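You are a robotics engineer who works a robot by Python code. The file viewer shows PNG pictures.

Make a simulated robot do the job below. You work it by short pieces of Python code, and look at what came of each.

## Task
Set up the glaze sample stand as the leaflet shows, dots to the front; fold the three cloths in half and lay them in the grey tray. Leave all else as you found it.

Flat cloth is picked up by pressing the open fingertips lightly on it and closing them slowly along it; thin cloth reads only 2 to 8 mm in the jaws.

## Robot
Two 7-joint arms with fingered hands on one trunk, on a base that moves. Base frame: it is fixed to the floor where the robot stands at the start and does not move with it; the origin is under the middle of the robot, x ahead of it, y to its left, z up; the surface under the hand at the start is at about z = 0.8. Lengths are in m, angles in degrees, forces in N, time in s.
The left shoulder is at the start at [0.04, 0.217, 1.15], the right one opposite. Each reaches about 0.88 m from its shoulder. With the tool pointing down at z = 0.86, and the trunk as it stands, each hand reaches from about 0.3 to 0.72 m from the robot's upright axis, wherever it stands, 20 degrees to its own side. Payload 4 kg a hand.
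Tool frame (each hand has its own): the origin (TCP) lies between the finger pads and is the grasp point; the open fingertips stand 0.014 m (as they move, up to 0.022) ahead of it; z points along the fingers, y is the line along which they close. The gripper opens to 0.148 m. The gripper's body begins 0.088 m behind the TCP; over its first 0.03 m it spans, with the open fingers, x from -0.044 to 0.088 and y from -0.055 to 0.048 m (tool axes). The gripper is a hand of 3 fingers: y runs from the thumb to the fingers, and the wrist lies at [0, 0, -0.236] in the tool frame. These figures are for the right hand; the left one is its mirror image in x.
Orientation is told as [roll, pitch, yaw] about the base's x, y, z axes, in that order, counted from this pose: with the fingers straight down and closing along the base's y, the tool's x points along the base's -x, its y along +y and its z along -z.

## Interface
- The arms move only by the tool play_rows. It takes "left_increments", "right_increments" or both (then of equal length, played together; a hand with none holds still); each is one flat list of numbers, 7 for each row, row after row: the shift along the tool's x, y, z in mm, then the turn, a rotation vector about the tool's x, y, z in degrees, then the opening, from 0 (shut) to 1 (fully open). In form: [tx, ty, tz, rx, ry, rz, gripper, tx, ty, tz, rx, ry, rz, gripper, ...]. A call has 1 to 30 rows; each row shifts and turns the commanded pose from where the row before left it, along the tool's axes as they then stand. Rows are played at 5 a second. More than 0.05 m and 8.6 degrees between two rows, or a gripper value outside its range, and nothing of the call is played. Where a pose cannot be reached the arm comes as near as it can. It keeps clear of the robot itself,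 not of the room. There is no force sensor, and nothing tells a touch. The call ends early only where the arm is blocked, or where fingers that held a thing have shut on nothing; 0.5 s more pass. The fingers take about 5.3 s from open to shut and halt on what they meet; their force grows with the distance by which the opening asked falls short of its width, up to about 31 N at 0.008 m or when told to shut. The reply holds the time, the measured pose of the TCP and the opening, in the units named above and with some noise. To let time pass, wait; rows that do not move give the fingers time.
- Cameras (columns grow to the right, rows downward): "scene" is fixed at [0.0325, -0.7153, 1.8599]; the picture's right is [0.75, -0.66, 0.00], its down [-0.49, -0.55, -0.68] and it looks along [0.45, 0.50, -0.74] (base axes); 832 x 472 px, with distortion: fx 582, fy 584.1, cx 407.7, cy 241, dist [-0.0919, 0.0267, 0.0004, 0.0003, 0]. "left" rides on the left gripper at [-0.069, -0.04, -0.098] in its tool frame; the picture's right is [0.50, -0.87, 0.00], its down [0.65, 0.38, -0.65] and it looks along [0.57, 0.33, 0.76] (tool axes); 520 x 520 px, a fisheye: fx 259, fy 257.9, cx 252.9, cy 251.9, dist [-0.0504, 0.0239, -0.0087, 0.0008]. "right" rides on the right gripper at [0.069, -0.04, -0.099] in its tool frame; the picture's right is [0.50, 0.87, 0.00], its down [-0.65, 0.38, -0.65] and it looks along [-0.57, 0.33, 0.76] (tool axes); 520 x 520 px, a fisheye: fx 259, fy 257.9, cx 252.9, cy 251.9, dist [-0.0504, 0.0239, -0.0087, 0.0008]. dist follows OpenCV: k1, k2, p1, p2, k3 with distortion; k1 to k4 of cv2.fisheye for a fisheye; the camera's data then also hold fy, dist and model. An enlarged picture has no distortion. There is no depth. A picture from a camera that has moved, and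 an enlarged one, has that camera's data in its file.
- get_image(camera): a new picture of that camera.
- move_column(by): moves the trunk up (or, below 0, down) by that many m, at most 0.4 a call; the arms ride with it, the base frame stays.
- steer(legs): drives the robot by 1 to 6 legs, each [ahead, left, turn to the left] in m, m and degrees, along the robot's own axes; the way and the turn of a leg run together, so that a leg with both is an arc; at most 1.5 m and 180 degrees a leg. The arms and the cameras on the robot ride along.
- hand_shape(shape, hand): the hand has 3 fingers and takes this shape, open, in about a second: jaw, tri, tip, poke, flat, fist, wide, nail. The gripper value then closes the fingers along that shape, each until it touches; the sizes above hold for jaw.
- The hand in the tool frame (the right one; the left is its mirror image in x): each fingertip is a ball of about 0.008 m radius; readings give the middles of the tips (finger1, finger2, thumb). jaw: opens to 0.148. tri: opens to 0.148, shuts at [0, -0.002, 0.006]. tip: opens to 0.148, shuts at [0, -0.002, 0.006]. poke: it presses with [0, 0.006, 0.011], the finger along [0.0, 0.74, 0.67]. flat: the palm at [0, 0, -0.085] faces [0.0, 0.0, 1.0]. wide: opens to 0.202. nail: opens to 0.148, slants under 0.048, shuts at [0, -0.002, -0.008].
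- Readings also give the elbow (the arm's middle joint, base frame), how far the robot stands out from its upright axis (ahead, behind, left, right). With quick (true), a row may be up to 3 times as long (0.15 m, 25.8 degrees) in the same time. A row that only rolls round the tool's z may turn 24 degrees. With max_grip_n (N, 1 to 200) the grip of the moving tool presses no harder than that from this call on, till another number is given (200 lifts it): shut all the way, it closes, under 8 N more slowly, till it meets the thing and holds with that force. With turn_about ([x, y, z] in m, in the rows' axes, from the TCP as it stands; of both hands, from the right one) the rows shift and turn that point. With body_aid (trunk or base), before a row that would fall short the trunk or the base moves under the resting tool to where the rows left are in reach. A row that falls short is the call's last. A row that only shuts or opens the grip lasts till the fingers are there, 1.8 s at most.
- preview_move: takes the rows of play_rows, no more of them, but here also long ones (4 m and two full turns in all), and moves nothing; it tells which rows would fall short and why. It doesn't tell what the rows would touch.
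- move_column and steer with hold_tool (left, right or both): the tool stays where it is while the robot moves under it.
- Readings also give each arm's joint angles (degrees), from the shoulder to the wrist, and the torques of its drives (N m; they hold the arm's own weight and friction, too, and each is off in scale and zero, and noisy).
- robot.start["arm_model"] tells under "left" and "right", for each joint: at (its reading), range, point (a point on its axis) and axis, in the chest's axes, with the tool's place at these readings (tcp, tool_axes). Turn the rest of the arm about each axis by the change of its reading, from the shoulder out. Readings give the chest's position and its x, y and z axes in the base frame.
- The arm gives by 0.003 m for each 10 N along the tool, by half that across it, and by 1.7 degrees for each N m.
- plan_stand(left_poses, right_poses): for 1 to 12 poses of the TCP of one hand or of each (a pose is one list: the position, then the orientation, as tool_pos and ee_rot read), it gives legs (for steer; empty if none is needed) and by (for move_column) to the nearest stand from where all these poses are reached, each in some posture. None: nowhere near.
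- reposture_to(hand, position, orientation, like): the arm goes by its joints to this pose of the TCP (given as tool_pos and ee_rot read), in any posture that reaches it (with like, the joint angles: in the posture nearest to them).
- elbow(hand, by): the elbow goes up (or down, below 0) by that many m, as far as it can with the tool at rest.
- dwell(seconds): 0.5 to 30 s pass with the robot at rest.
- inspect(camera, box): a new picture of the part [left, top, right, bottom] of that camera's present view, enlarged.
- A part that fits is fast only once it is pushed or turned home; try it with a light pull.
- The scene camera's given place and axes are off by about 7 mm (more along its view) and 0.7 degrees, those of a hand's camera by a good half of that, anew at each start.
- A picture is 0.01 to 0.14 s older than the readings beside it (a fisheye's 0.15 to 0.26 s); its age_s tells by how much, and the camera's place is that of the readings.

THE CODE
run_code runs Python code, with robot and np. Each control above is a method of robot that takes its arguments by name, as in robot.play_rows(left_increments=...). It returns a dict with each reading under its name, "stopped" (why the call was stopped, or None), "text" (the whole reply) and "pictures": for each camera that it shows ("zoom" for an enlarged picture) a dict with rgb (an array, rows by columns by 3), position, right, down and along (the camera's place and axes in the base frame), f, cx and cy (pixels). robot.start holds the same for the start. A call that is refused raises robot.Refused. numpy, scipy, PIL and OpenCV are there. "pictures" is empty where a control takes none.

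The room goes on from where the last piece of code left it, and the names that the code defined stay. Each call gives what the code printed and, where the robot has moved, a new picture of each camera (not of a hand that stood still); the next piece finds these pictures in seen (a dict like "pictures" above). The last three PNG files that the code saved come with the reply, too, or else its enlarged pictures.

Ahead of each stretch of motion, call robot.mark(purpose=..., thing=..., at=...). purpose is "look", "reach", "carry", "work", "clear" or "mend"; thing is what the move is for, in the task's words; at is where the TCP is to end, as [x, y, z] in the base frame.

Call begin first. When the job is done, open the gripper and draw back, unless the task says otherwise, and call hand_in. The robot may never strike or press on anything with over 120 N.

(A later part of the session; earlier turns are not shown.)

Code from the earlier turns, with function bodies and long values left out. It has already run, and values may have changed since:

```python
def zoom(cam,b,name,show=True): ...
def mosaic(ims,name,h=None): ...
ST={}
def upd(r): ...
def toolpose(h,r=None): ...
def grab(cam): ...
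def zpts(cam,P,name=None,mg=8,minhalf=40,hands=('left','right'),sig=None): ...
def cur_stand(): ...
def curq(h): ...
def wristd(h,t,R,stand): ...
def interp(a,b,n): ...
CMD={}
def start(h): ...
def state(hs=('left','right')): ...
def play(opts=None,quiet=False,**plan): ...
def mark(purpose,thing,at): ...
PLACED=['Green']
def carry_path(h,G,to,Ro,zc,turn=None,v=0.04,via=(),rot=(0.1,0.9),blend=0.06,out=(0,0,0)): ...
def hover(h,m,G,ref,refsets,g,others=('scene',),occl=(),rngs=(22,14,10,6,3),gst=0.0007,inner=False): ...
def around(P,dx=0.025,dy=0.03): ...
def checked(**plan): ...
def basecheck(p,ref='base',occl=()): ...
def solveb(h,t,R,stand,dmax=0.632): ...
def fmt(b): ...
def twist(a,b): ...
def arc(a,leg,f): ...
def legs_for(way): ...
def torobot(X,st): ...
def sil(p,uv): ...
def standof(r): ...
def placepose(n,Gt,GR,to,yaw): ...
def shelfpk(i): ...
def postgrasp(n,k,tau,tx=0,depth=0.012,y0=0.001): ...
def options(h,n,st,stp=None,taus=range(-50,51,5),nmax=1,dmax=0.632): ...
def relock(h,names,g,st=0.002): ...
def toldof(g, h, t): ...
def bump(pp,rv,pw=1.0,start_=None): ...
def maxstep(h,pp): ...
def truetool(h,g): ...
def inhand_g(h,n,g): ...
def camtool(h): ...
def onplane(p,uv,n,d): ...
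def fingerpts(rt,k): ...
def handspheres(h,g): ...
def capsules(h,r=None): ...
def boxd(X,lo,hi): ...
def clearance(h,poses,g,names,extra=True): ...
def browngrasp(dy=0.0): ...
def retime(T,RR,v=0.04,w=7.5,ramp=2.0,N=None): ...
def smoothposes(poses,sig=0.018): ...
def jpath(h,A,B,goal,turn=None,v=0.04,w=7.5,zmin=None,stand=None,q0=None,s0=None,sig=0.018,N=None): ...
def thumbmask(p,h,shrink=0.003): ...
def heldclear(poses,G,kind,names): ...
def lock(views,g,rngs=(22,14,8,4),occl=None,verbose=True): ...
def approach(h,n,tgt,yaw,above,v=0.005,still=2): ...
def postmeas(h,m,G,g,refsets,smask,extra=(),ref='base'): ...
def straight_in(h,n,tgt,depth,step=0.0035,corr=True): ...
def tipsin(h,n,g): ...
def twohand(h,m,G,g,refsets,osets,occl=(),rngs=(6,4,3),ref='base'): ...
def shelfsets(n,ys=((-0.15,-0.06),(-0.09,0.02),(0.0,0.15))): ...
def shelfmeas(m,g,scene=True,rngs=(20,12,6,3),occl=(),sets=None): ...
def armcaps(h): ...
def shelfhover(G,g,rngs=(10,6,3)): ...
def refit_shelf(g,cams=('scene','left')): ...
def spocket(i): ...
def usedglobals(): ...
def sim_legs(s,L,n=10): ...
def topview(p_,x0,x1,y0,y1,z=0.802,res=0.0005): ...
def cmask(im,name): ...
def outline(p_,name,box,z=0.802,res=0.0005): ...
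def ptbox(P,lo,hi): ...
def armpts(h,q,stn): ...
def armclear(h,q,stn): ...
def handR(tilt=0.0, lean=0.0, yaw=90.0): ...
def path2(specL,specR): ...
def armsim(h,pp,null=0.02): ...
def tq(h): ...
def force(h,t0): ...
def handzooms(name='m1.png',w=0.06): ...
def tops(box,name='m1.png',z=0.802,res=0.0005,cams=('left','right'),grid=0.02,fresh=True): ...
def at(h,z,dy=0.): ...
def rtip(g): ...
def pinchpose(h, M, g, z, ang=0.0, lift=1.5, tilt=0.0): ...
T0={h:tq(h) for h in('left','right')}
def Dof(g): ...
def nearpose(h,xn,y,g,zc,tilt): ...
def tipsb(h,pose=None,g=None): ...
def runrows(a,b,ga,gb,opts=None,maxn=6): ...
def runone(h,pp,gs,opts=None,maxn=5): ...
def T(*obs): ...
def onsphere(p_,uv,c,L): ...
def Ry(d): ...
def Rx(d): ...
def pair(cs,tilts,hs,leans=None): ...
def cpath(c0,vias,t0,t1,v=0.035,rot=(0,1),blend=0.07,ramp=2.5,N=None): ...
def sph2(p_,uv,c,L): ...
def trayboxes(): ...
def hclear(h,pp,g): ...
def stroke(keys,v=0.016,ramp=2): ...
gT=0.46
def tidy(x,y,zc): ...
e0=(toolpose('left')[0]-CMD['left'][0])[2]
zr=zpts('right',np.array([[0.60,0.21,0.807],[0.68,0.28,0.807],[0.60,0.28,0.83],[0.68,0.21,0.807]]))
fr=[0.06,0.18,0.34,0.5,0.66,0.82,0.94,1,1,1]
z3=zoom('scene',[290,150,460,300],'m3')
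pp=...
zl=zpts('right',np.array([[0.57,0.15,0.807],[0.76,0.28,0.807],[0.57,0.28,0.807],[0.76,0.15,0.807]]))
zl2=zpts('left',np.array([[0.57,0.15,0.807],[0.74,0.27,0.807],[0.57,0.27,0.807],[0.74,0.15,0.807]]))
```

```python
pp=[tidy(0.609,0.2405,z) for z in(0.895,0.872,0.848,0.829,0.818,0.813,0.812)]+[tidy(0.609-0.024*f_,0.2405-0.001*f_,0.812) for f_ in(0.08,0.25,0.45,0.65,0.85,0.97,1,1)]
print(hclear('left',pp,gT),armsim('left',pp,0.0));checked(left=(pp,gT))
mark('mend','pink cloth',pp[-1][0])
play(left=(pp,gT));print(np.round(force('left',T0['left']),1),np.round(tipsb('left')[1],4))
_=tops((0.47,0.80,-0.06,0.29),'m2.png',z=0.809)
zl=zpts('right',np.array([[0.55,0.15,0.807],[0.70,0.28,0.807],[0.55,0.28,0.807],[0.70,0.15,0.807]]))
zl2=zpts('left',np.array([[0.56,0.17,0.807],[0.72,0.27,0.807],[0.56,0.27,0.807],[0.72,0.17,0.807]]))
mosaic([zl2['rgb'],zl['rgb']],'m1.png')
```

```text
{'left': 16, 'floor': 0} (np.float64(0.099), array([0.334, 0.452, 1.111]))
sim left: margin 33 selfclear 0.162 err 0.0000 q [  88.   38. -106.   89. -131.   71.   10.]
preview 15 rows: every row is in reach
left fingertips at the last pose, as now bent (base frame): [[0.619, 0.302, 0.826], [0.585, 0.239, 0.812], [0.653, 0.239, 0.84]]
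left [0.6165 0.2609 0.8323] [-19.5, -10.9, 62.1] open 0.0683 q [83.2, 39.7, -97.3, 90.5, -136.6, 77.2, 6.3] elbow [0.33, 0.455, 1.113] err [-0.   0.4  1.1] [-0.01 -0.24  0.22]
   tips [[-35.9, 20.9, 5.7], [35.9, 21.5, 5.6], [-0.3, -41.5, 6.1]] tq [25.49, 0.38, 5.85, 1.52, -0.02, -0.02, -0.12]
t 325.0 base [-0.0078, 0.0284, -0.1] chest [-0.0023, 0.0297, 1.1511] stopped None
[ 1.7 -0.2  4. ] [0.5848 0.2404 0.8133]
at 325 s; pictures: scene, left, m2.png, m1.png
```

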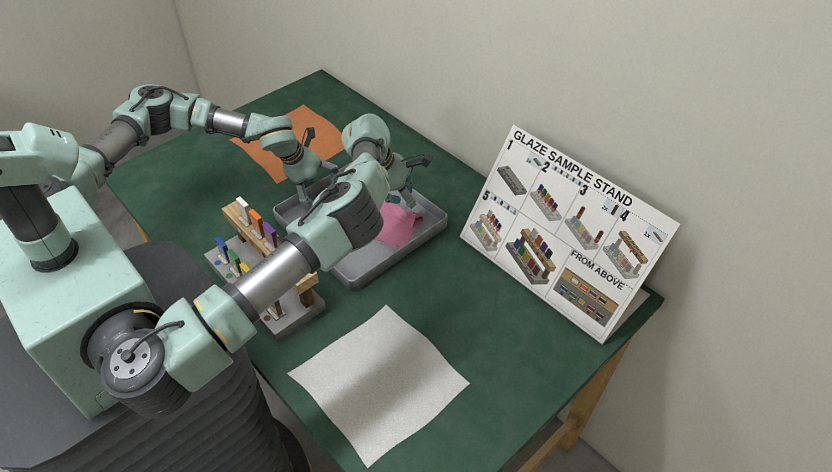

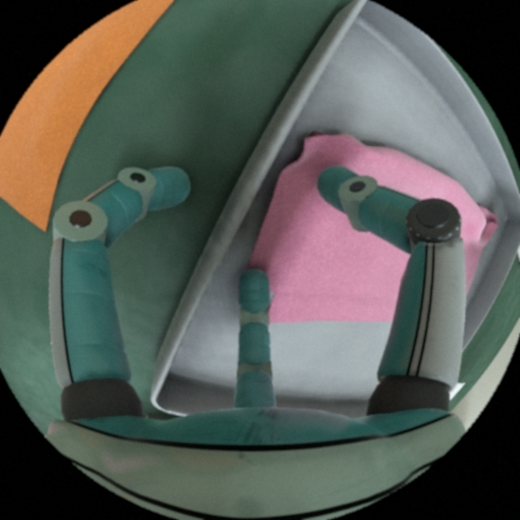

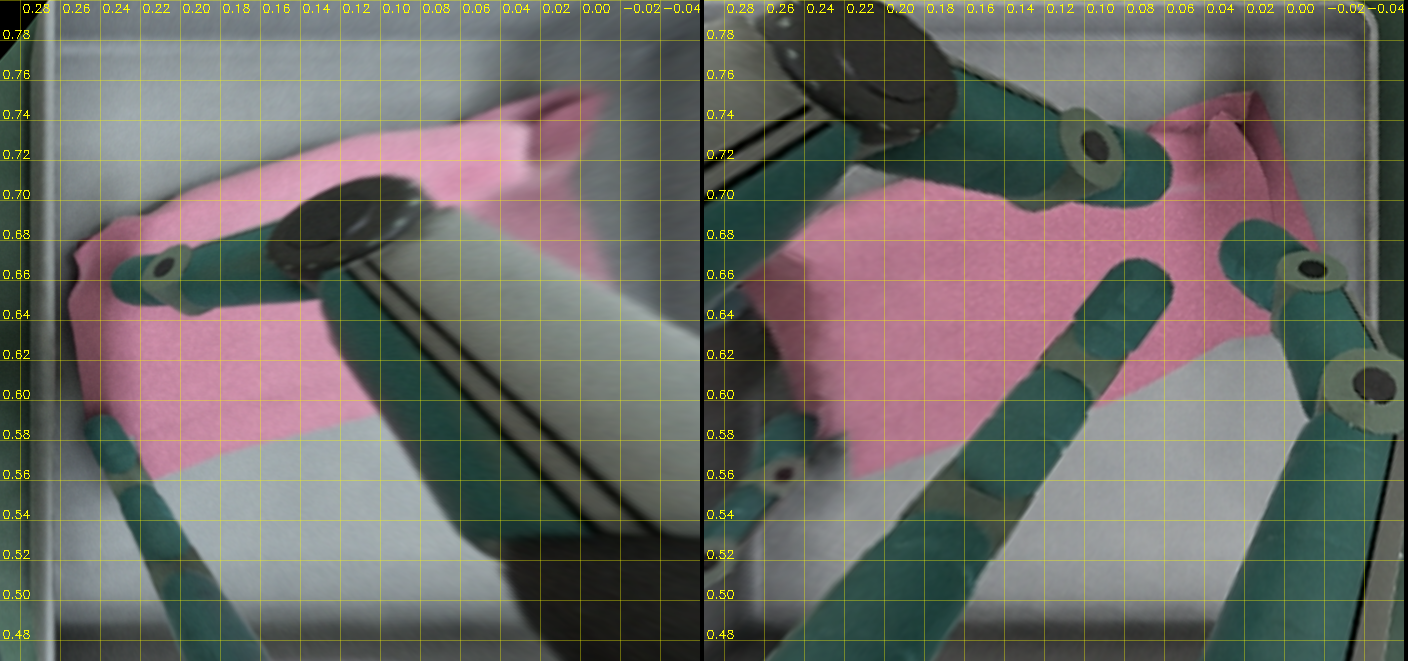

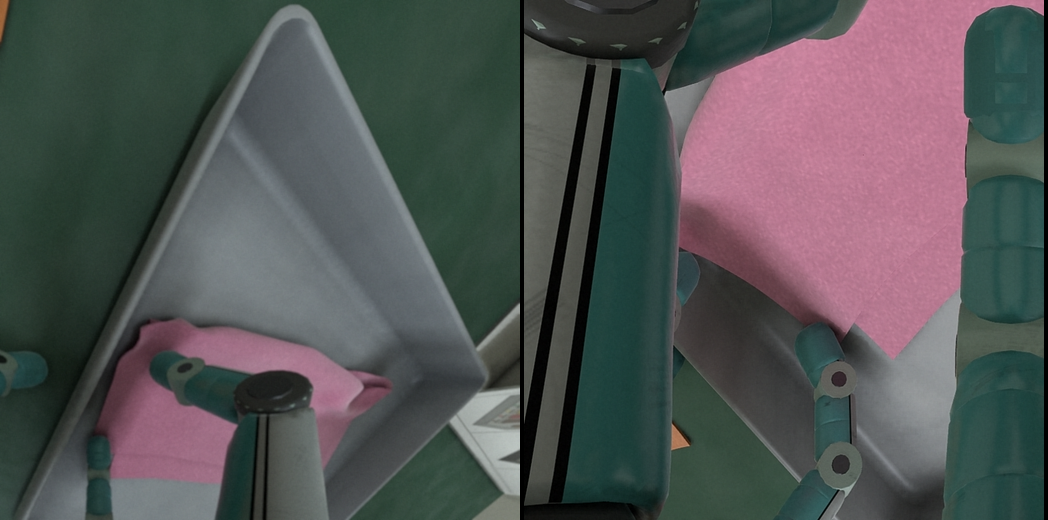

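```python
G0=0.33
M={'left':np.array([0.3850,-0.137]),'right':np.array([0.3797,-0.366])}
zh=0.885
tL,RL=pinchpose('left',M['left'],G0,zh);tR,RR_=pinchpose('right',M['right'],G0,zh)
ta,Ra=start('left');tb,Rb=start('right')
up=[(ta+[0,0,z],Ra) for z in(0.005,0.018)]
a,b=path2(dict(start=up[-1],vias=[ta+[0,-0.005,0.12],np.array([0.56,-0.03,1.0]),np.array([0.41,-0.125,0.99]),tL],R1=RL,rot=(0.1,0.7),blend=0.06,v=0.04),
          dict(start=(tb,Rb),vias=[tb+[-0.01,-0.03,0.03],np.array([0.56,-0.28,0.98]),np.array([0.41,-0.38,0.96]),tR],R1=RR_,rot=(0.1,0.7),blend=0.06,v=0.04))
a=up+a+[a[-1]];b=[(tb,Rb)]*2+b+[b[-1]]
ga=np.where(np.arange(len(a))<6,gT,G0);gb=np.where(np.arange(len(a))<4,0.15,G0)
for (t,R),(t2,R2) in list(zip(a,b))[::2]: print(np.round(t,3),np.round(t2,3),round(np.linalg.norm(t-t2),3),round(wristd('left',t,R,cur_stand()),3))
print(len(a),hclear('left',a[:7],gT),hclear('left',a[7:]+[pinchpose('left',M['left'],G0,0.813)],G0),clearance('left',a[7:]+[pinchpose('left',M['left'],G0,0.813)],G0,PLACED+['base']),armsim('left',a,0.0),armsim('right',b,0.0))
checked(left=(a,ga),right=(b,gb))
```

```text
[0.617 0.261 0.836] [0.688 0.009 0.93 ] 0.278 0.504
[0.617 0.26  0.859] [0.686 0.003 0.936] 0.277 0.501
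[0.615 0.251 0.924] [ 0.666 -0.046  0.96 ] 0.304 0.495
[0.604 0.192 0.962] [ 0.639 -0.107  0.967] 0.301 0.502
[0.589 0.118 0.975] [ 0.611 -0.168  0.971] 0.287 0.522
[0.575 0.045 0.987] [ 0.583 -0.229  0.976] 0.275 0.554
[ 0.55  -0.024  0.997] [ 0.545 -0.284  0.977] 0.261 0.58
[ 0.493 -0.073  0.996] [ 0.492 -0.325  0.971] 0.254 0.568
[ 0.43  -0.111  0.984] [ 0.437 -0.361  0.96 ] 0.251 0.542
[ 0.394 -0.122  0.922] [ 0.393 -0.381  0.916] 0.259 0.52
[ 0.385 -0.121  0.885] [ 0.38  -0.382  0.885] 0.261 0.514
22 {'left': 16, 'floor': 4} {'shelf': 17, 'base': 20} {'Shelf': 14, 'base': 23, 'PostA': 26} (np.float64(0.074), array([0.387, 0.152, 1.144])) (np.float64(0.183), array([ 0.16 , -0.526,  1.208]))
sim left: margin 12 selfclear 0.086 err 0.0000 q [  96.  -11. -103.   86. -110.   93.   38.]
sim right: margin 25 selfclear 0.123 err 0.0000 q [  98.   75. -106.  116. -124.  100.  -20.]
preview 22 rows: every row is in reach
left fingertips at the last pose, as now bent (base frame): [[0.385, -0.079, 0.881], [0.349, -0.141, 0.879], [0.421, -0.142, 0.879]]
right fingertips at the last pose, as now bent (base frame): [[0.381, -0.402, 0.878], [0.364, -0.374, 0.877], [0.398, -0.372, 0.879]]
at 325 s; pictures: scene
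```

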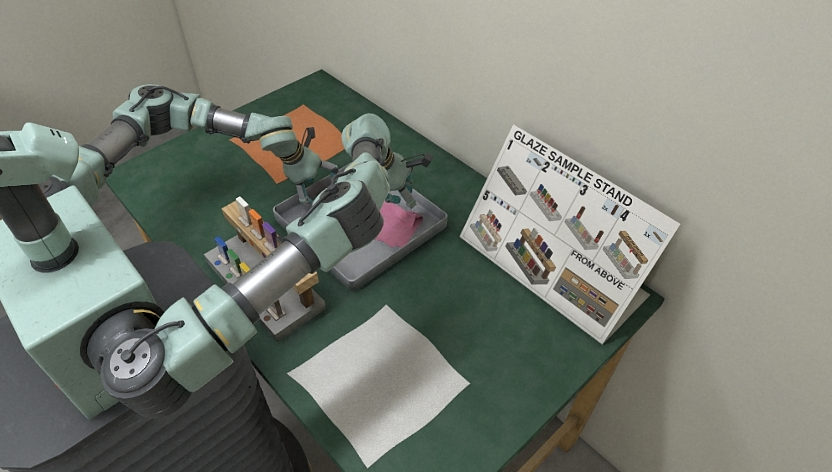

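```python
zh=0.905
tL,RL=pinchpose('left',M['left'],G0,zh);tR,RR_=pinchpose('right',M['right'],G0,zh)
a,b=path2(dict(start=up[-1],vias=[ta+[0,-0.005,0.12],np.array([0.56,-0.03,1.0]),np.array([0.41,-0.125,0.99]),tL],R1=RL,rot=(0.1,0.7),blend=0.06,v=0.04),
          dict(start=(tb,Rb),vias=[tb+[-0.01,-0.03,0.03],np.array([0.56,-0.28,0.98]),np.array([0.41,-0.38,0.96]),tR],R1=RR_,rot=(0.1,0.7),blend=0.06,v=0.04))
a=up+a+[a[-1]];b=[(tb,Rb)]*2+b+[b[-1]]
ga=np.where(np.arange(len(a))<6,gT,G0);gb=np.where(np.arange(len(a))<4,0.15,G0)
checked(left=(a,ga),right=(b,gb))
mark('reach','white cloth',pinchpose('right',M['right'],G0,0.815)[0])
play(left=(a,ga),right=(b,gb))
print(armclear('left',curq('left'),cur_stand()))
_=tops((0.22,0.55,-0.41,-0.08),'m2.png')
z3=zoom('scene',[290,150,460,300],'m3');z3['cam']='scene'
```

```text
sim left: margin 12 selfclear 0.086 err 0.0000 q [  99.  -11. -102.   87. -109.   94.   38.]
sim right: margin 25 selfclear 0.123 err 0.0000 q [ 102.   75. -106.  117. -123.  103.  -21.]
preview 21 rows: every row is in reach
left fingertips at the last pose, as now bent (base frame): [[0.385, -0.079, 0.901], [0.349, -0.141, 0.899], [0.421, -0.142, 0.899]]
right fingertips at the last pose, as now bent (base frame): [[0.381, -0.402, 0.898], [0.364, -0.374, 0.897], [0.398, -0.372, 0.898]]
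left [ 0.3856 -0.1207  0.9059] [1.0, -1.4, 59.9] open 0.0486 q [91.3, -9.5, -93.0, 87.8, -122.6, 107.2, 33.1] elbow [0.387, 0.154, 1.159] err [0.6 0.1 0.5] [ 0.21  0.17 -0.09]
   tips [[-28.1, 15.8, 6.1], [28.1, 16.8, 5.4], [-0.3, -33.5, 6.0]] tq [24.11, 0.28, 6.26, 1.1, 0.0, -0.11, -0.18]
right [ 0.3804 -0.3822  0.9037] [0.6, 1.2, 120.2] open 0.05 q [115.2, 73.9, -122.4, 117.7, -118.3, 96.6, -17.7] elbow [0.151, -0.532, 1.191] err [ 0.7  0.  -1.7] [ 0.16 -0.08  0.19]
   tips [[28.2, 16.1, 5.5], [-28.8, 16.7, 6.0], [0.4, -32.8, 5.9]] tq [9.09, -7.08, 4.83, -0.56, 0.1, 0.44, -0.03]
t 330.4 base [-0.0078, 0.0284, -0.1] chest [-0.0036, 0.0256, 1.1512] stopped None
0.08854516446821016
m3 3.15 times; it has an f, cx and cy of its own (474, 832, 3)
at 330 s; pictures: scene, right, left, m2.png, m3.png
```

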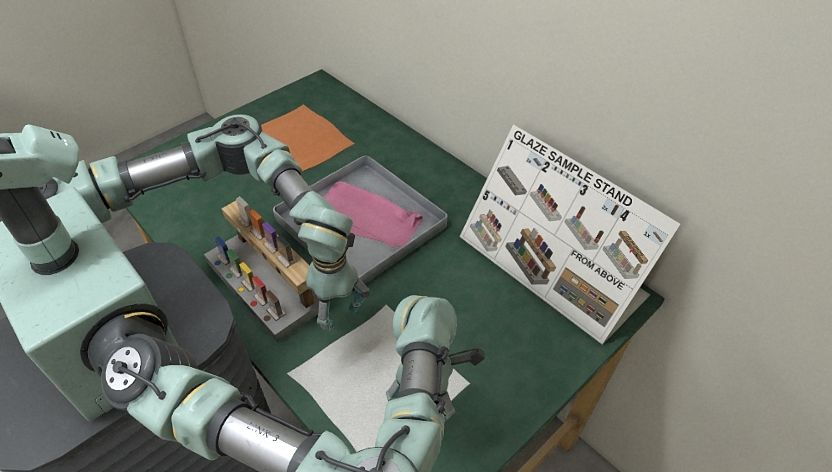

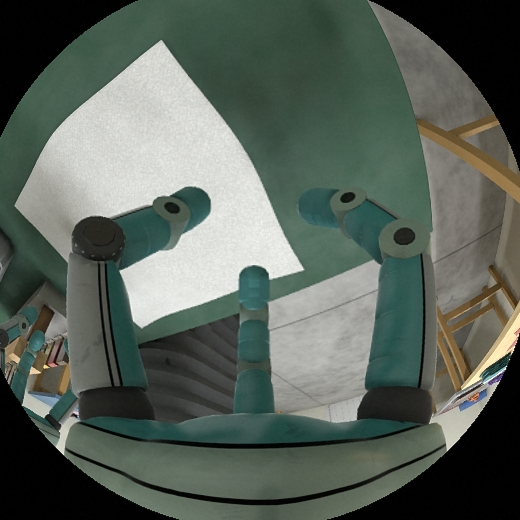

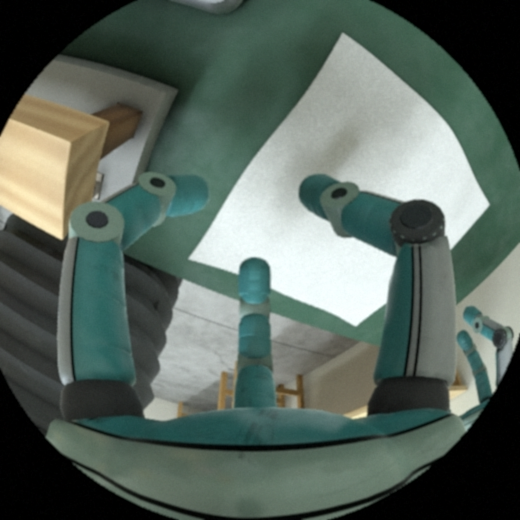

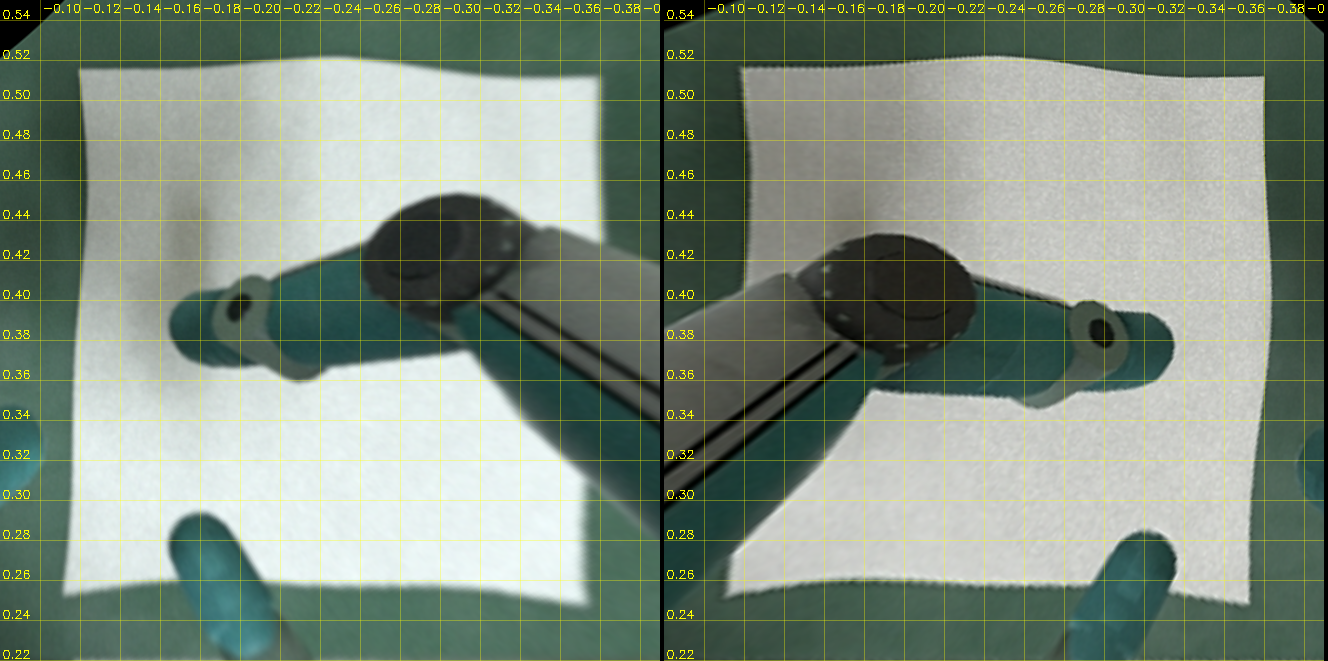

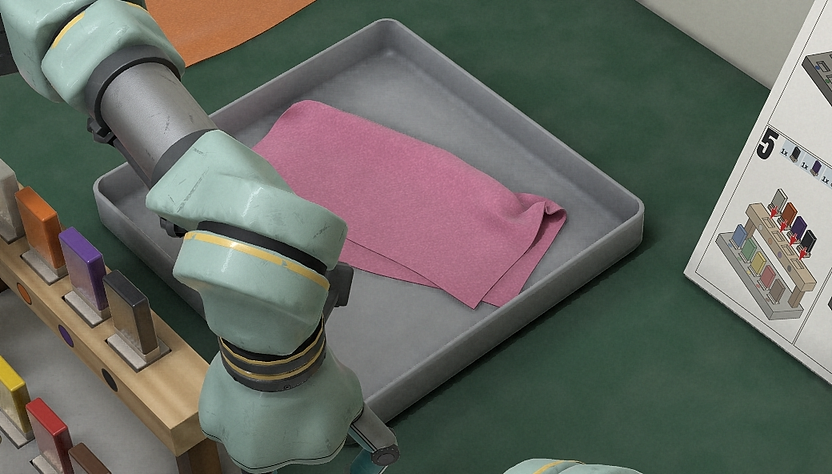

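```python
r=upd(robot.elbow(hand='left',by=0.03));print(r['stopped'],ST['left_elbow'])
CMD['left']=toolpose('left');CMD['right']=(CMD['right'][0]-[0,0,0.0014],CMD['right'][1])
M={'left':np.array([0.3855,-0.137]),'right':np.array([0.3800,-0.366])}
zs=[0.897,0.875,0.852,0.834,0.824,0.821,0.821]
a=[pinchpose('left',M['left'],G0,z) for z in zs];b=[pinchpose('right',M['right'],G0,z) for z in zs]
ac=armsim('left',a,0.0);print(ac);assert ac[0]>0.035
play(left=(a,G0),right=(b,G0))
T0={h:tq(h) for h in('left','right')}
for h in M: CMD[h]=(CMD[h][0]+np.array([0,0,1])*(toolpose(h)[0]-CMD[h][0]),CMD[h][1])
zs=[0.817,0.8146,0.8146]
play(left=([pinchpose('left',M['left'],G0,z) for z in zs],G0),right=([pinchpose('right',M['right'],G0,z) for z in zs],G0))
print([np.round(force(h,T0[h]),1) for h in M],[np.round(tipsb(h),4).tolist() for h in M],armclear('left',curq('left'),cur_stand()))
```

```text
None [0.385, 0.152, 1.184]
(np.float64(0.049), array([0.384, 0.144, 1.124]))
left [ 0.3859 -0.1207  0.8215] [0.6, -1.3, 59.9] open 0.0486 q [86.9, -10.7, -104.2, 85.6, -119.9, 92.7, 39.4] elbow [0.385, 0.147, 1.127] err [0.4 0.1 0.1] [-0.07 -0.13 -0.09]
   tips [[-28.1, 15.8, 6.1], [28.1, 16.8, 5.4], [-0.3, -33.5, 6.0]] tq [23.99, -1.29, 6.37, 0.6, 0.14, -0.08, -0.21]
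right [ 0.3807 -0.3822  0.821 ] [0.6, 1.3, 120.2] open 0.05 q [101.5, 71.9, -123.0, 115.1, -121.3, 82.2, -10.1] elbow [0.168, -0.528, 1.165] err [ 0.7  0.  -0.4] [ 0.07 -0.13  0.19]
   tips [[28.2, 16.1, 5.5], [-28.8, 16.7, 6.0], [0.4, -32.8, 5.9]] tq [9.49, -4.16, 3.78, -0.33, 0.15, 0.47, 0.04]
t 333.3 base [-0.0078, 0.0284, -0.1] chest [-0.0037, 0.0255, 1.1525] stopped None
left [ 0.3857 -0.121   0.8157] [0.4, -1.3, 60.0] open 0.0486 q [86.3, -10.8, -104.5, 85.3, -120.4, 92.1, 39.7] elbow [0.384, 0.147, 1.123] err [ 0.2 -0.2  0.7] [-0.17 -0.3   0.  ]
   tips [[-28.1, 15.8, 6.1], [28.1, 16.8, 5.4], [-0.5, -32.0, 5.3]] tq [22.14, -1.01, 5.73, 1.38, 0.26, 0.03, -0.16]
right [ 0.3803 -0.3819  0.8162] [0.7, 1.2, 120.2] open 0.05 q [100.7, 71.7, -123.0, 114.7, -121.4, 81.4, -9.7] elbow [0.169, -0.527, 1.163] err [0.3 0.3 1.2] [0.11 0.01 0.19]
   tips [[28.2, 16.1, 5.5], [-28.8, 16.7, 6.0], [0.4, -32.8, 5.9]] tq [9.18, -3.16, 3.47, -0.53, 0.2, 0.45, 0.01]
t 334.7 base [-0.0078, 0.0284, -0.1] chest [-0.0039, 0.0258, 1.1525] stopped None
[array([ 1.5, -0.8,  3. ]), array([ 1.2,  1.7, -0.6])] [[[0.3861, -0.0886, 0.8103], [0.3571, -0.1368, 0.8098], [0.4137, -0.1364, 0.8102]], [[0.3806, -0.4145, 0.8115], [0.3514, -0.3656, 0.8098], [0.4089, -0.3659, 0.8099]]] 0.047347686575281
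at 335 s; pictures: scene, right, left
```

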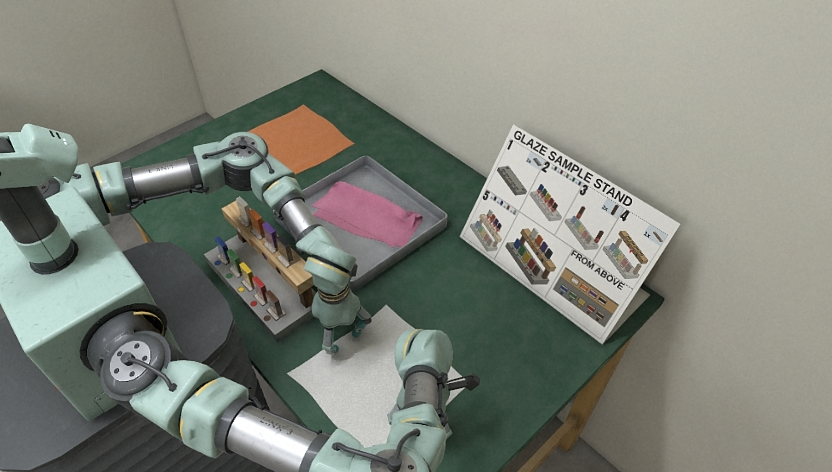

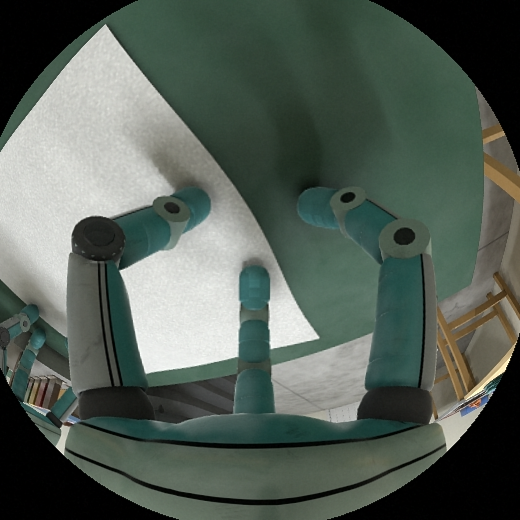

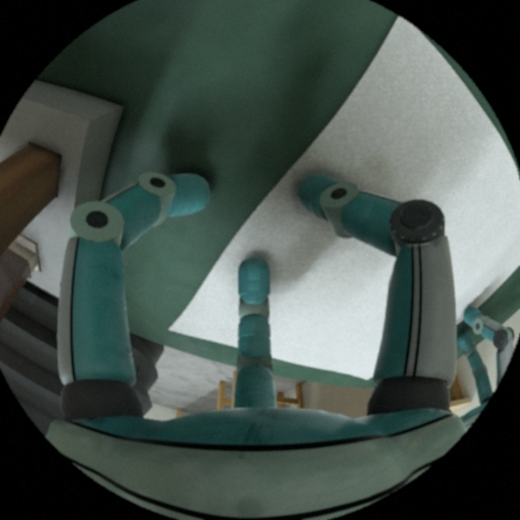

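```python
Z0={'left':0.8139,'right':0.8143}
gs=np.r_[G0,np.arange(G0-0.022,0.08,-0.022),0,0,0,0];es=np.r_[gs[:-4],0.05,0.02,0,0];fr=1-es/G0
a=[pinchpose('left',M['left'],g,Z0['left']-0.002*f_) for g,f_ in zip(es,fr)];b=[pinchpose('right',M['right'],g,Z0['right']-0.002*f_) for g,f_ in zip(es,fr)]
k=8;print(np.round(gs,3),gs[k-1])
mark('work','white cloth',b[-1][0])
ok=runrows(a[:k],b[:k],gs[:k],gs[:k],dict(max_grip_n=10));state()
print([np.round(force(h,T0[h]),1) for h in M],[np.round(tipsb(h),4).tolist() for h in M])
_=tops((0.22,0.55,-0.41,-0.08),'m2.png')
handzooms(w=0.04)
```

```text
[0.33  0.308 0.286 0.264 0.242 0.22  0.198 0.176 0.154 0.132 0.11  0.088 0.    0.    0.    0.   ] 0.17599999999999988
STOPPED time: 336.4
left_tool_pos: [0.3836, -0.1214, 0.8162]
left_ee_rot: [0.5, -1.3, 59.9]
left_opening: 0.0462
left_shape: jaw
left_fingertips: [[-0.0255, 0.0152, 0.0067], [0.0275, 0.0148, 0.0062], [0.0003, -0.0333, 0.0069]]
left_joint angles: [86.3, -11.0, -104.5, 85.5, -120.3, 92.3, 39.9]
left_joint torques: [23.66, -0.73, 5.15, 0.26, -0.24, -0.28, -0.15]
left_elbow: [0.384, 0.146, 1.123]
right_tool_pos: [0.3806, -0.3812, 0.816]
right_ee_rot: [0.5, 1.3, 120.2]
right_opening: 0.0465
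right_shape: jaw
right_fingertips: [[0.0263, 0.0158, 0.0062], [-0.0263, 0.0154, 0.0043], [0.0006, -0.0314, 0.0058]]
right_joint angles: [100.5, 71.6, -122.9, 114.7, -121.5, 81.2, -9.6]
right_joint torques: [8.44, -3.66, 3.63, -0.75, 0.18, 0.35, 0.09]
right_elbow: [0.17, -0.527, 1.163]
left joints allow a turn about the tool's z of: [210.0, -160.0]
right joints allow a turn about the tool's z of: [190.0, -160.0]
trunk travel left (down, up): [-0.324, 0.182]
robot x, y, heading: [-0.0078, 0.0284, -0.1]
stands out: [0.49, 0.28, 0.28, 0.63]
chest position: [-0.0044, 0.026, 1.1525]
chest axes: [[1.0, -0.0028, -0.0033], [0.0028, 1.0, 0.0022], [0.0033, -0.0022, 1.0]]
stopped in row 2 (left hand): the held thing left the tool; the commanded pose is now the measured one
>> stopped in row 2 (left hand): the held thing left the tool; the commanded pose is now the measured one [0.0462 0.0465]
STOPPED time: 338.0
left_tool_pos: [0.3839, -0.1235, 0.8159]
left_ee_rot: [0.6, -1.3, 59.9]
left_opening: 0.0395
left_shape: jaw
left_fingertips: [[-0.0231, 0.013, 0.0061], [0.0244, 0.0134, 0.0064], [0.0005, -0.0279, 0.0061]]
left_joint angles: [86.2, -11.3, -104.5, 84.8, -120.2, 92.3, 39.6]
left_joint torques: [24.62, -1.88, 6.59, 0.8, -0.04, -0.16, -0.11]
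left_elbow: [0.383, 0.144, 1.123]
right_tool_pos: [0.379, -0.3808, 0.8161]
right_ee_rot: [0.5, 1.3, 120.1]
right_opening: 0.0395
right_shape: jaw
right_fingertips: [[0.0236, 0.0144, 0.0062], [-0.0235, 0.0139, 0.006], [-0.0003, -0.0291, 0.0057]]
right_joint angles: [100.5, 71.8, -122.9, 115.1, -121.7, 81.3, -9.3]
right_joint torques: [8.62, -3.18, 3.28, -0.21, 0.17, 0.15, -0.04]
right_elbow: [0.169, -0.528, 1.162]
left joints allow a turn about the tool's z of: [210.0, -160.0]
right joints allow a turn about the tool's z of: [190.0, -170.0]
trunk travel left (down, up): [-0.324, 0.182]
robot x, y, heading: [-0.0078, 0.0284, -0.1]
stands out: [0.49, 0.28, 0.28, 0.63]
chest position: [-0.0046, 0.0259, 1.1525]
chest axes: [[1.0, -0.0029, -0.0032], [0.0029, 1.0, 0.0022], [0.0032, -0.0022, 1.0]]
stopped in row 2 (left hand): the held thing left the tool; the commanded pose is now the measured one
>> stopped in row 2 (left hand): the held thing left the tool; the commanded pose is now the measured one [0.0395 0.0395]
left [ 0.3831 -0.1264  0.8151] [0.6, -1.3, 59.9] open 0.0248 q [86.1, -11.8, -104.6, 84.3, -120.2, 92.2, 39.5] elbow [0.382, 0.141, 1.122] err [-2.4  0.1  1.9] [-0.07 -0.13 -0.09]
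   tips [[-16.3, 10.4, 5.7], [15.8, 9.3, 5.5], [0.6, -18.1, 5.6]] tq [24.23, -1.11, 6.02, 0.4, -0.19, -0.29, -0.17]
right [ 0.3809 -0.377   0.8149] [0.5, 1.4, 120.1] open 0.0255 q [100.0, 71.1, -122.6, 115.1, -121.9, 81.1, -8.3] elbow [0.173, -0.526, 1.162] err [ 0.9 -0.5  1.3] [ 0.04 -0.27  0.1 ]
   tips [[18.9, 10.8, 6.4], [-15.9, 8.9, 5.2], [0.6, -18.4, 4.8]] tq [7.69, -4.9, 2.04, 0.34, 0.59, 0.13, -0.01]
t 340.0 base [-0.0078, 0.0283, -0.1] chest [-0.0048, 0.0259, 1.1526] stopped None
[array([-1. ,  0.3,  0.7]), array([-0.3, -2.7,  6.4])] [[[0.3823, -0.1069, 0.8099], [0.3671, -0.1353, 0.8093], [0.3985, -0.1359, 0.8093]], [[0.3811, -0.3989, 0.8091], [0.3653, -0.3678, 0.8094], [0.3971, -0.3684, 0.81]]]
at 340 s; pictures: scene, right, left, m2.png, m1.png
```

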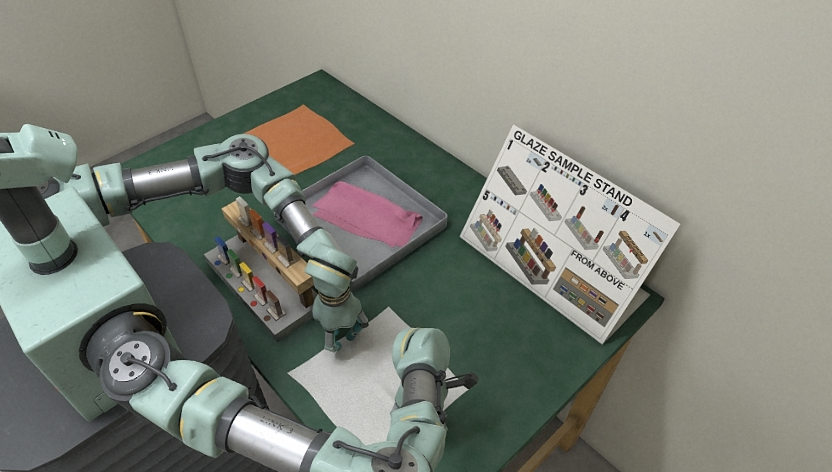

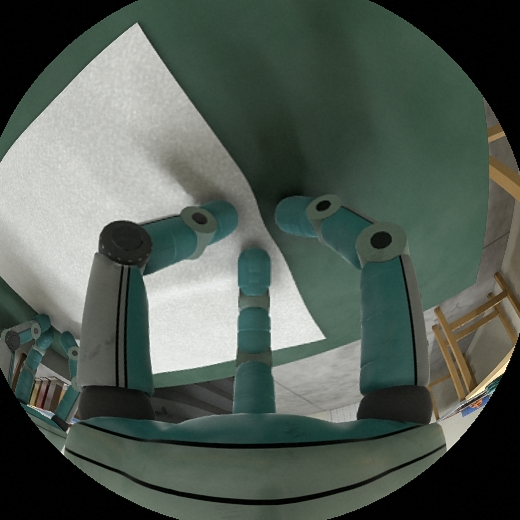

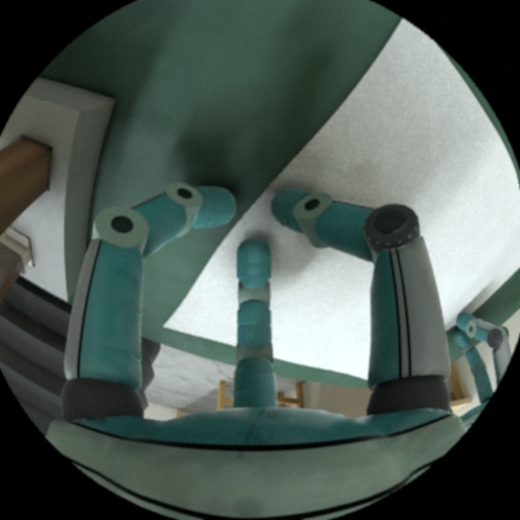

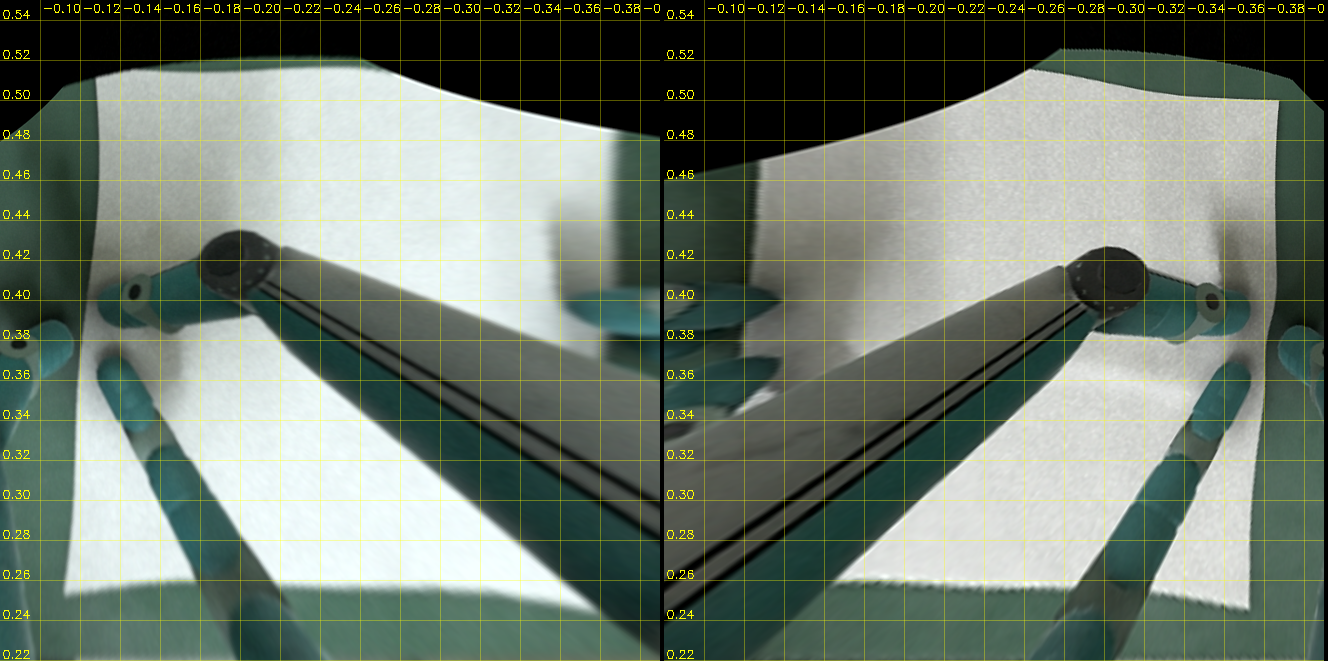

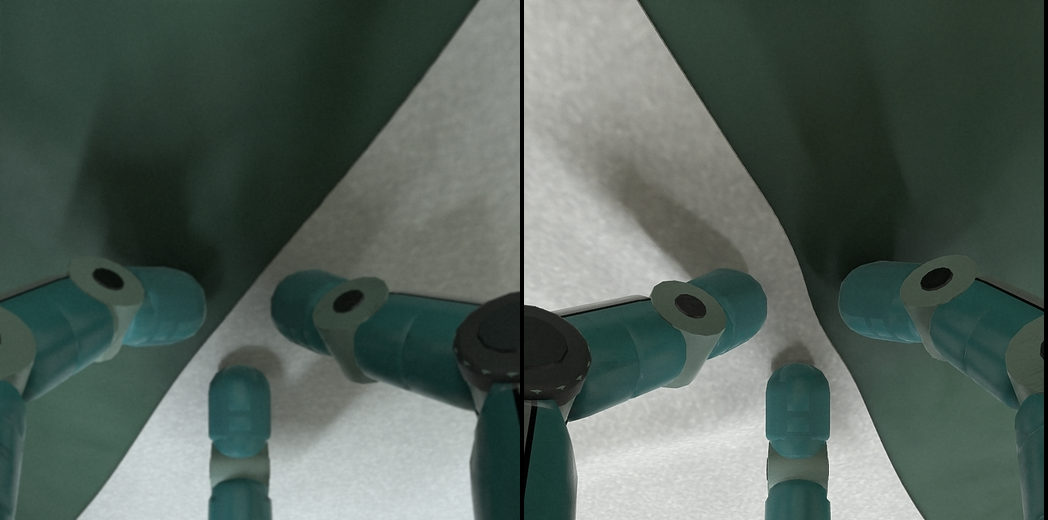

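```python
for h in M: CMD[h]=toolpose(h)
XN={'left':0.362,'right':0.3535};YL={'left':-0.138,'right':-0.365};TLT=2.5
def npose(h,x,g,zc,tilt=TLT,y=None):
    y=YL[h] if y is None else y
    t,R=pinchpose(h,[x,y],g,0.85,tilt=tilt);return t+np.array([x,y,zc])-tipsb(h,(t,R),g)[1],R
mark('mend','white cloth',npose('right',XN['right'],G0,0.8085)[0])
P={}
for h in M:
    t,R=CMD[h];t1,R1=npose(h,XN[h],G0,0.8145)
    P[h]=[(t+[0,0,0.005],R)]+interp((t+[0,0,0.006],R),(t1,R1),4)+[(t1,R1)]*2
print([len(P[h]) for h in M],hclear('left',P['left'],G0))
gs=np.r_[0.176,[G0]*(len(P['left'])-1)]
ok=runrows(P['left'],P['right'],gs,gs);state()
for h in M: CMD[h]=toolpose(h)
T0={h:tq(h) for h in M}
P={h:[npose(h,XN[h],G0,z) for z in(0.811,0.8083,0.8083)]+[npose(h,XN[h]+0.028*f_,G0,0.8083) for f_ in(0.07,0.2,0.35,0.5,0.65,0.8,0.93,1,1)] for h in M}
print(hclear('left',P['left'],G0))
mark('work','white cloth',P['right'][-1][0])
gs=np.full(len(P['left']),G0);ok=runrows(P['left'],P['right'],gs,gs);state()
print([np.round(force(h,T0[h]),1) for h in M],[np.round(tipsb(h),4).tolist() for h in M])
_=tops((0.22,0.55,-0.41,-0.08),'m2.png')
handzooms(w=0.045)
z3=zoom('scene',[275,295,480,471],'m3');z3['cam']='scene'
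```

```text
[7, 7] {'shelf': 18, 'base': 24}
left [ 0.3913 -0.1222  0.822 ] [-1.5, -2.7, 60.0] open 0.0483 q [87.6, -11.2, -104.9, 86.2, -121.7, 92.2, 41.2] elbow [0.384, 0.144, 1.131] err [ 1.5 -0.2 -0.1] [ 0.09 -0.15 -0.  ]
   tips [[-27.7, 15.7, 6.6], [27.6, 16.8, 5.5], [0.1, -33.4, 6.0]] tq [23.98, -0.31, 5.6, 0.46, -0.09, -0.13, -0.05]
right [ 0.3815 -0.3804  0.8195] [-1.1, 2.5, 120.0] open 0.0493 q [100.7, 72.7, -122.4, 116.8, -123.7, 81.0, -7.7] elbow [0.163, -0.53, 1.162] err [ 0.2  0.6 -2.6] [-0.12  0.3  -0.02]
   tips [[28.0, 15.6, 5.7], [-29.2, 15.9, 6.3], [-0.4, -32.7, 5.6]] tq [9.01, -3.85, 4.11, -0.57, 0.08, 0.42, 0.1]
t 341.7 base [-0.0078, 0.0284, -0.1] chest [-0.0038, 0.0255, 1.1525] stopped None
{'shelf': 18, 'base': 22}
left [ 0.4173 -0.1219  0.8163] [-1.2, -2.1, 60.0] open 0.0473 q [86.9, -11.2, -105.2, 80.2, -119.9, 91.0, 35.6] elbow [0.384, 0.145, 1.126] err [-0.5  0.1  0.4] [-0.28  0.41  0.01]
   tips [[-27.7, 15.7, 6.6], [27.2, 13.2, 5.1], [0.1, -33.4, 6.0]] tq [24.96, -1.29, 5.36, 0.9, -0.35, -0.04, -0.1]
right [ 0.4095 -0.3804  0.8166] [-1.5, 2.4, 120.0] open 0.0476 q [99.0, 69.3, -120.9, 111.1, -120.9, 79.1, -9.5] elbow [0.184, -0.521, 1.162] err [0.2 0.6 0.7] [0.17 0.   0.  ]
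   tips [[28.0, 15.6, 5.7], [-26.5, 11.7, 4.5], [-0.4, -32.7, 5.6]] tq [10.01, -2.92, 3.97, -1.29, -0.1, 0.41, -0.01]
t 344.7 base [-0.0077, 0.0284, -0.1] chest [-0.0039, 0.0259, 1.1525] stopped None
[array([ 0.6,  0.2, -1.7]), array([ 0.6,  2.7, -2.6])] [[[0.4178, -0.0899, 0.8104], [0.3925, -0.1387, 0.8099], [0.4464, -0.1386, 0.811]], [[0.4102, -0.4126, 0.8117], [0.3863, -0.3634, 0.8107], [0.4378, -0.3638, 0.8118]]]
m3 2.64 times; it has an f, cx and cy of its own (474, 832, 3)
at 345 s; pictures: scene, right, left, m2.png, m1.png, m3.png
```

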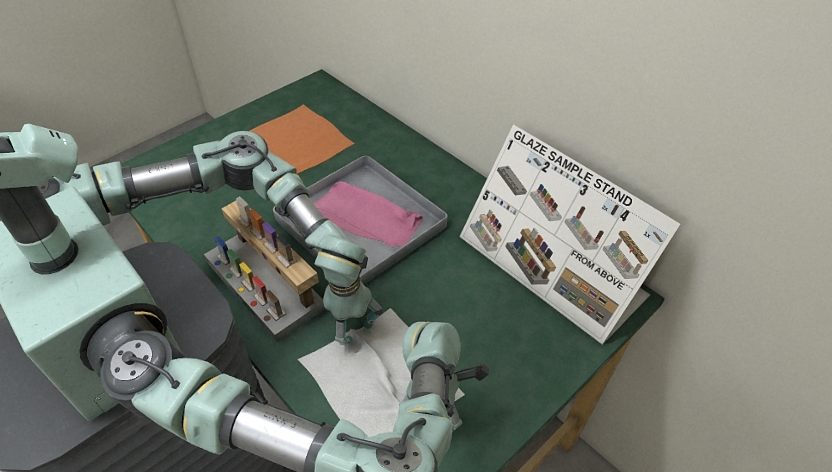

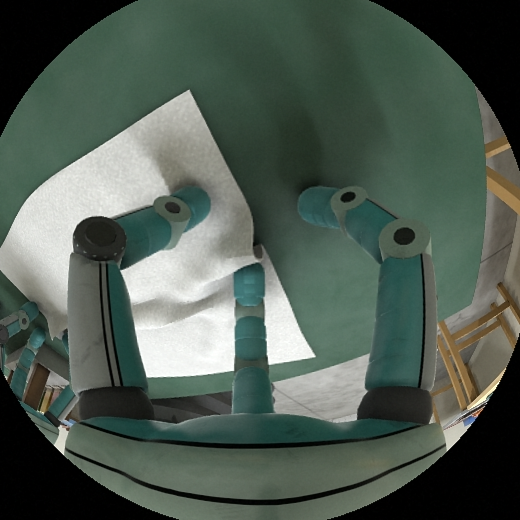

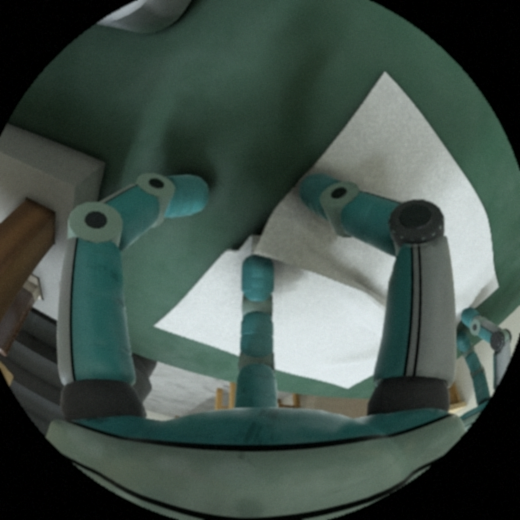

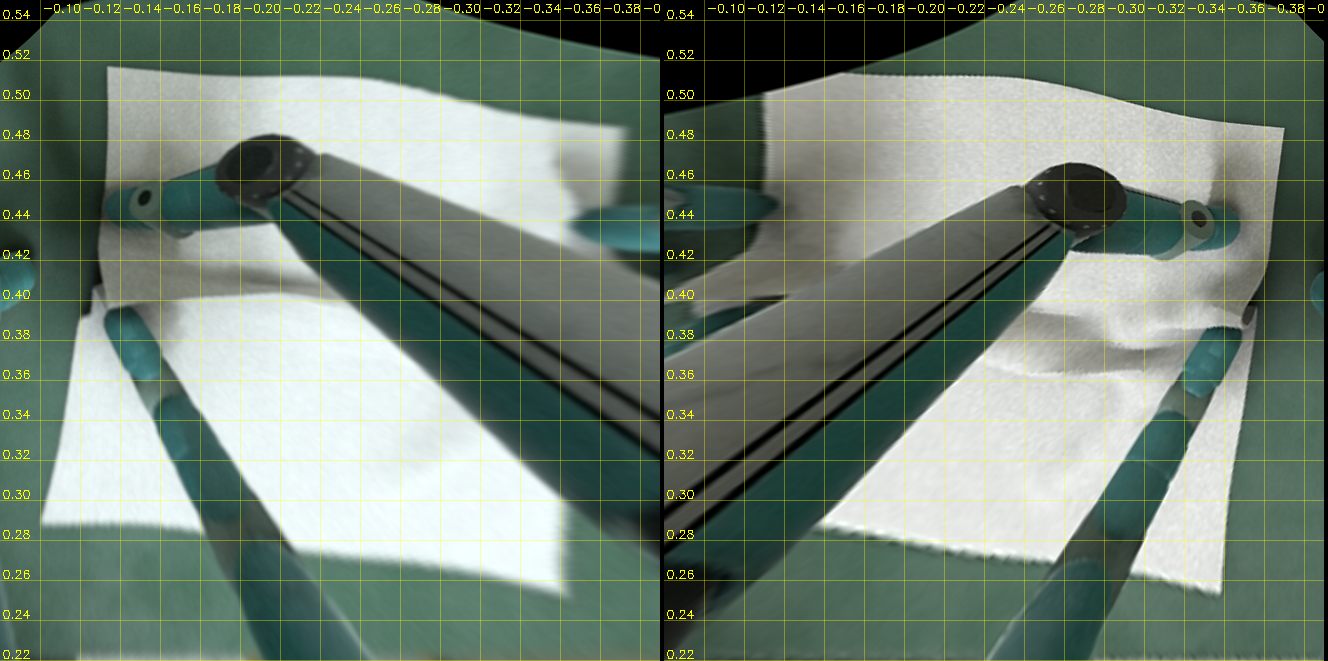

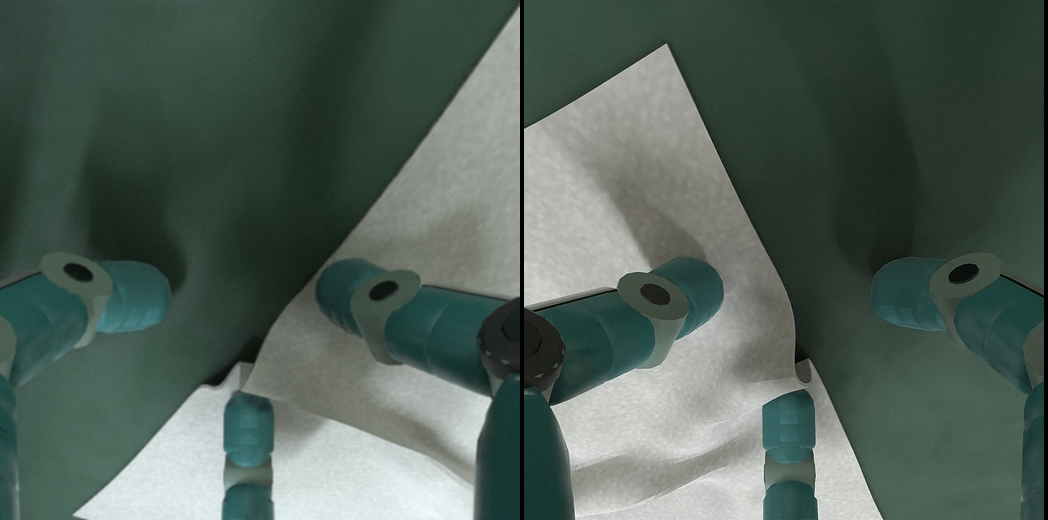

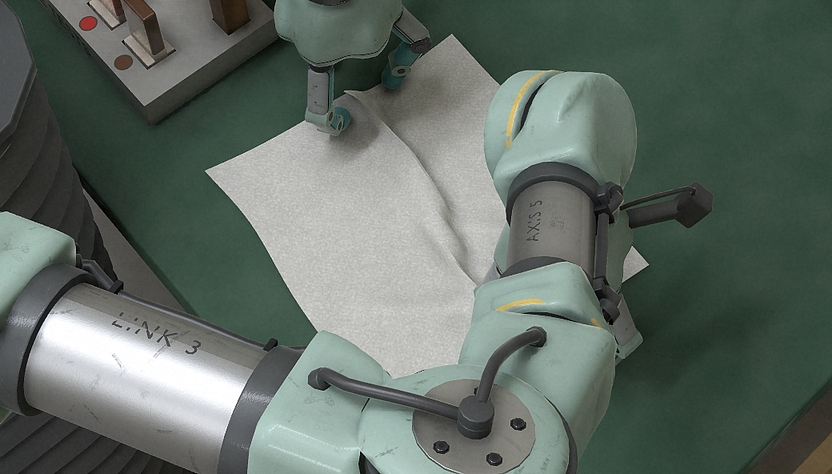

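```python
gs=np.r_[np.arange(G0-0.03,0.07,-0.03),0,0,0,0];es=np.r_[gs[:-4],0.05,0.02,0,0];fr=1-es/G0
xl=XN['left']+0.028
a=[npose('left',xl+0.004*f_,g,0.8083-0.0015*f_**2,tilt=TLT*(1-0.6*f_),y=YL['left']-0.005*f_) for g,f_ in zip(es,fr)]
mark('work','white cloth',a[-1][0])
ok=runone('left',a,gs,dict(max_grip_n=10));print(ok,ST['left_opening'],np.round(tipsb('left'),4).tolist())
xr=XN['right']+0.028
b=[npose('right',xr-0.030*f_,G0,0.8083) for f_ in(0.07,0.2,0.35,0.5,0.65,0.8,0.93,1)]+[npose('right',xr-0.030,G0,z) for z in(0.812,0.818,0.821,0.821,0.821)]
mark('mend','white cloth',b[-1][0])
ok=runone('right',b,np.full(len(b),G0));state()
_=tops((0.20,0.53,-0.41,-0.08),'m2.png')
handzooms(w=0.045)
```

```text
True 0.0157 [[0.4016, -0.1315, 0.8121], [0.3927, -0.1435, 0.812], [0.4083, -0.1432, 0.8101]]
left [ 0.4008 -0.1391  0.8134] [-0.1, -1.9, 60.0] open 0.0136 q [86.2, -14.1, -105.2, 78.5, -119.3, 91.7, 36.3] elbow [0.378, 0.127, 1.123] err [-0.   0.1  0.4] [ 0.1  -0.04  0.01]
   tips [[-6.7, 2.3, 1.6], [7.8, 4.2, 3.1], [-0.4, -8.6, 3.0]] tq [22.52, -1.58, 5.78, 1.01, 0.36, 0.03, -0.14]
right [ 0.3791 -0.3817  0.8283] [-1.5, 2.5, 120.0] open 0.049 q [101.0, 74.1, -120.8, 117.8, -124.0, 82.8, -8.7] elbow [0.156, -0.533, 1.162] err [-0.2 -0.7 -0.3] [ 0.08 -0.05  0.  ]
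   tips [[28.0, 15.6, 5.7], [-29.8, 16.5, 6.5], [-0.4, -32.7, 5.6]] tq [9.41, -3.59, 4.49, -0.87, 0.18, 0.45, 0.04]
t 350.4 base [-0.0078, 0.0284, -0.1] chest [-0.0038, 0.0255, 1.1525] stopped None
at 350 s; pictures: scene, right, left, m2.png, m1.png
```

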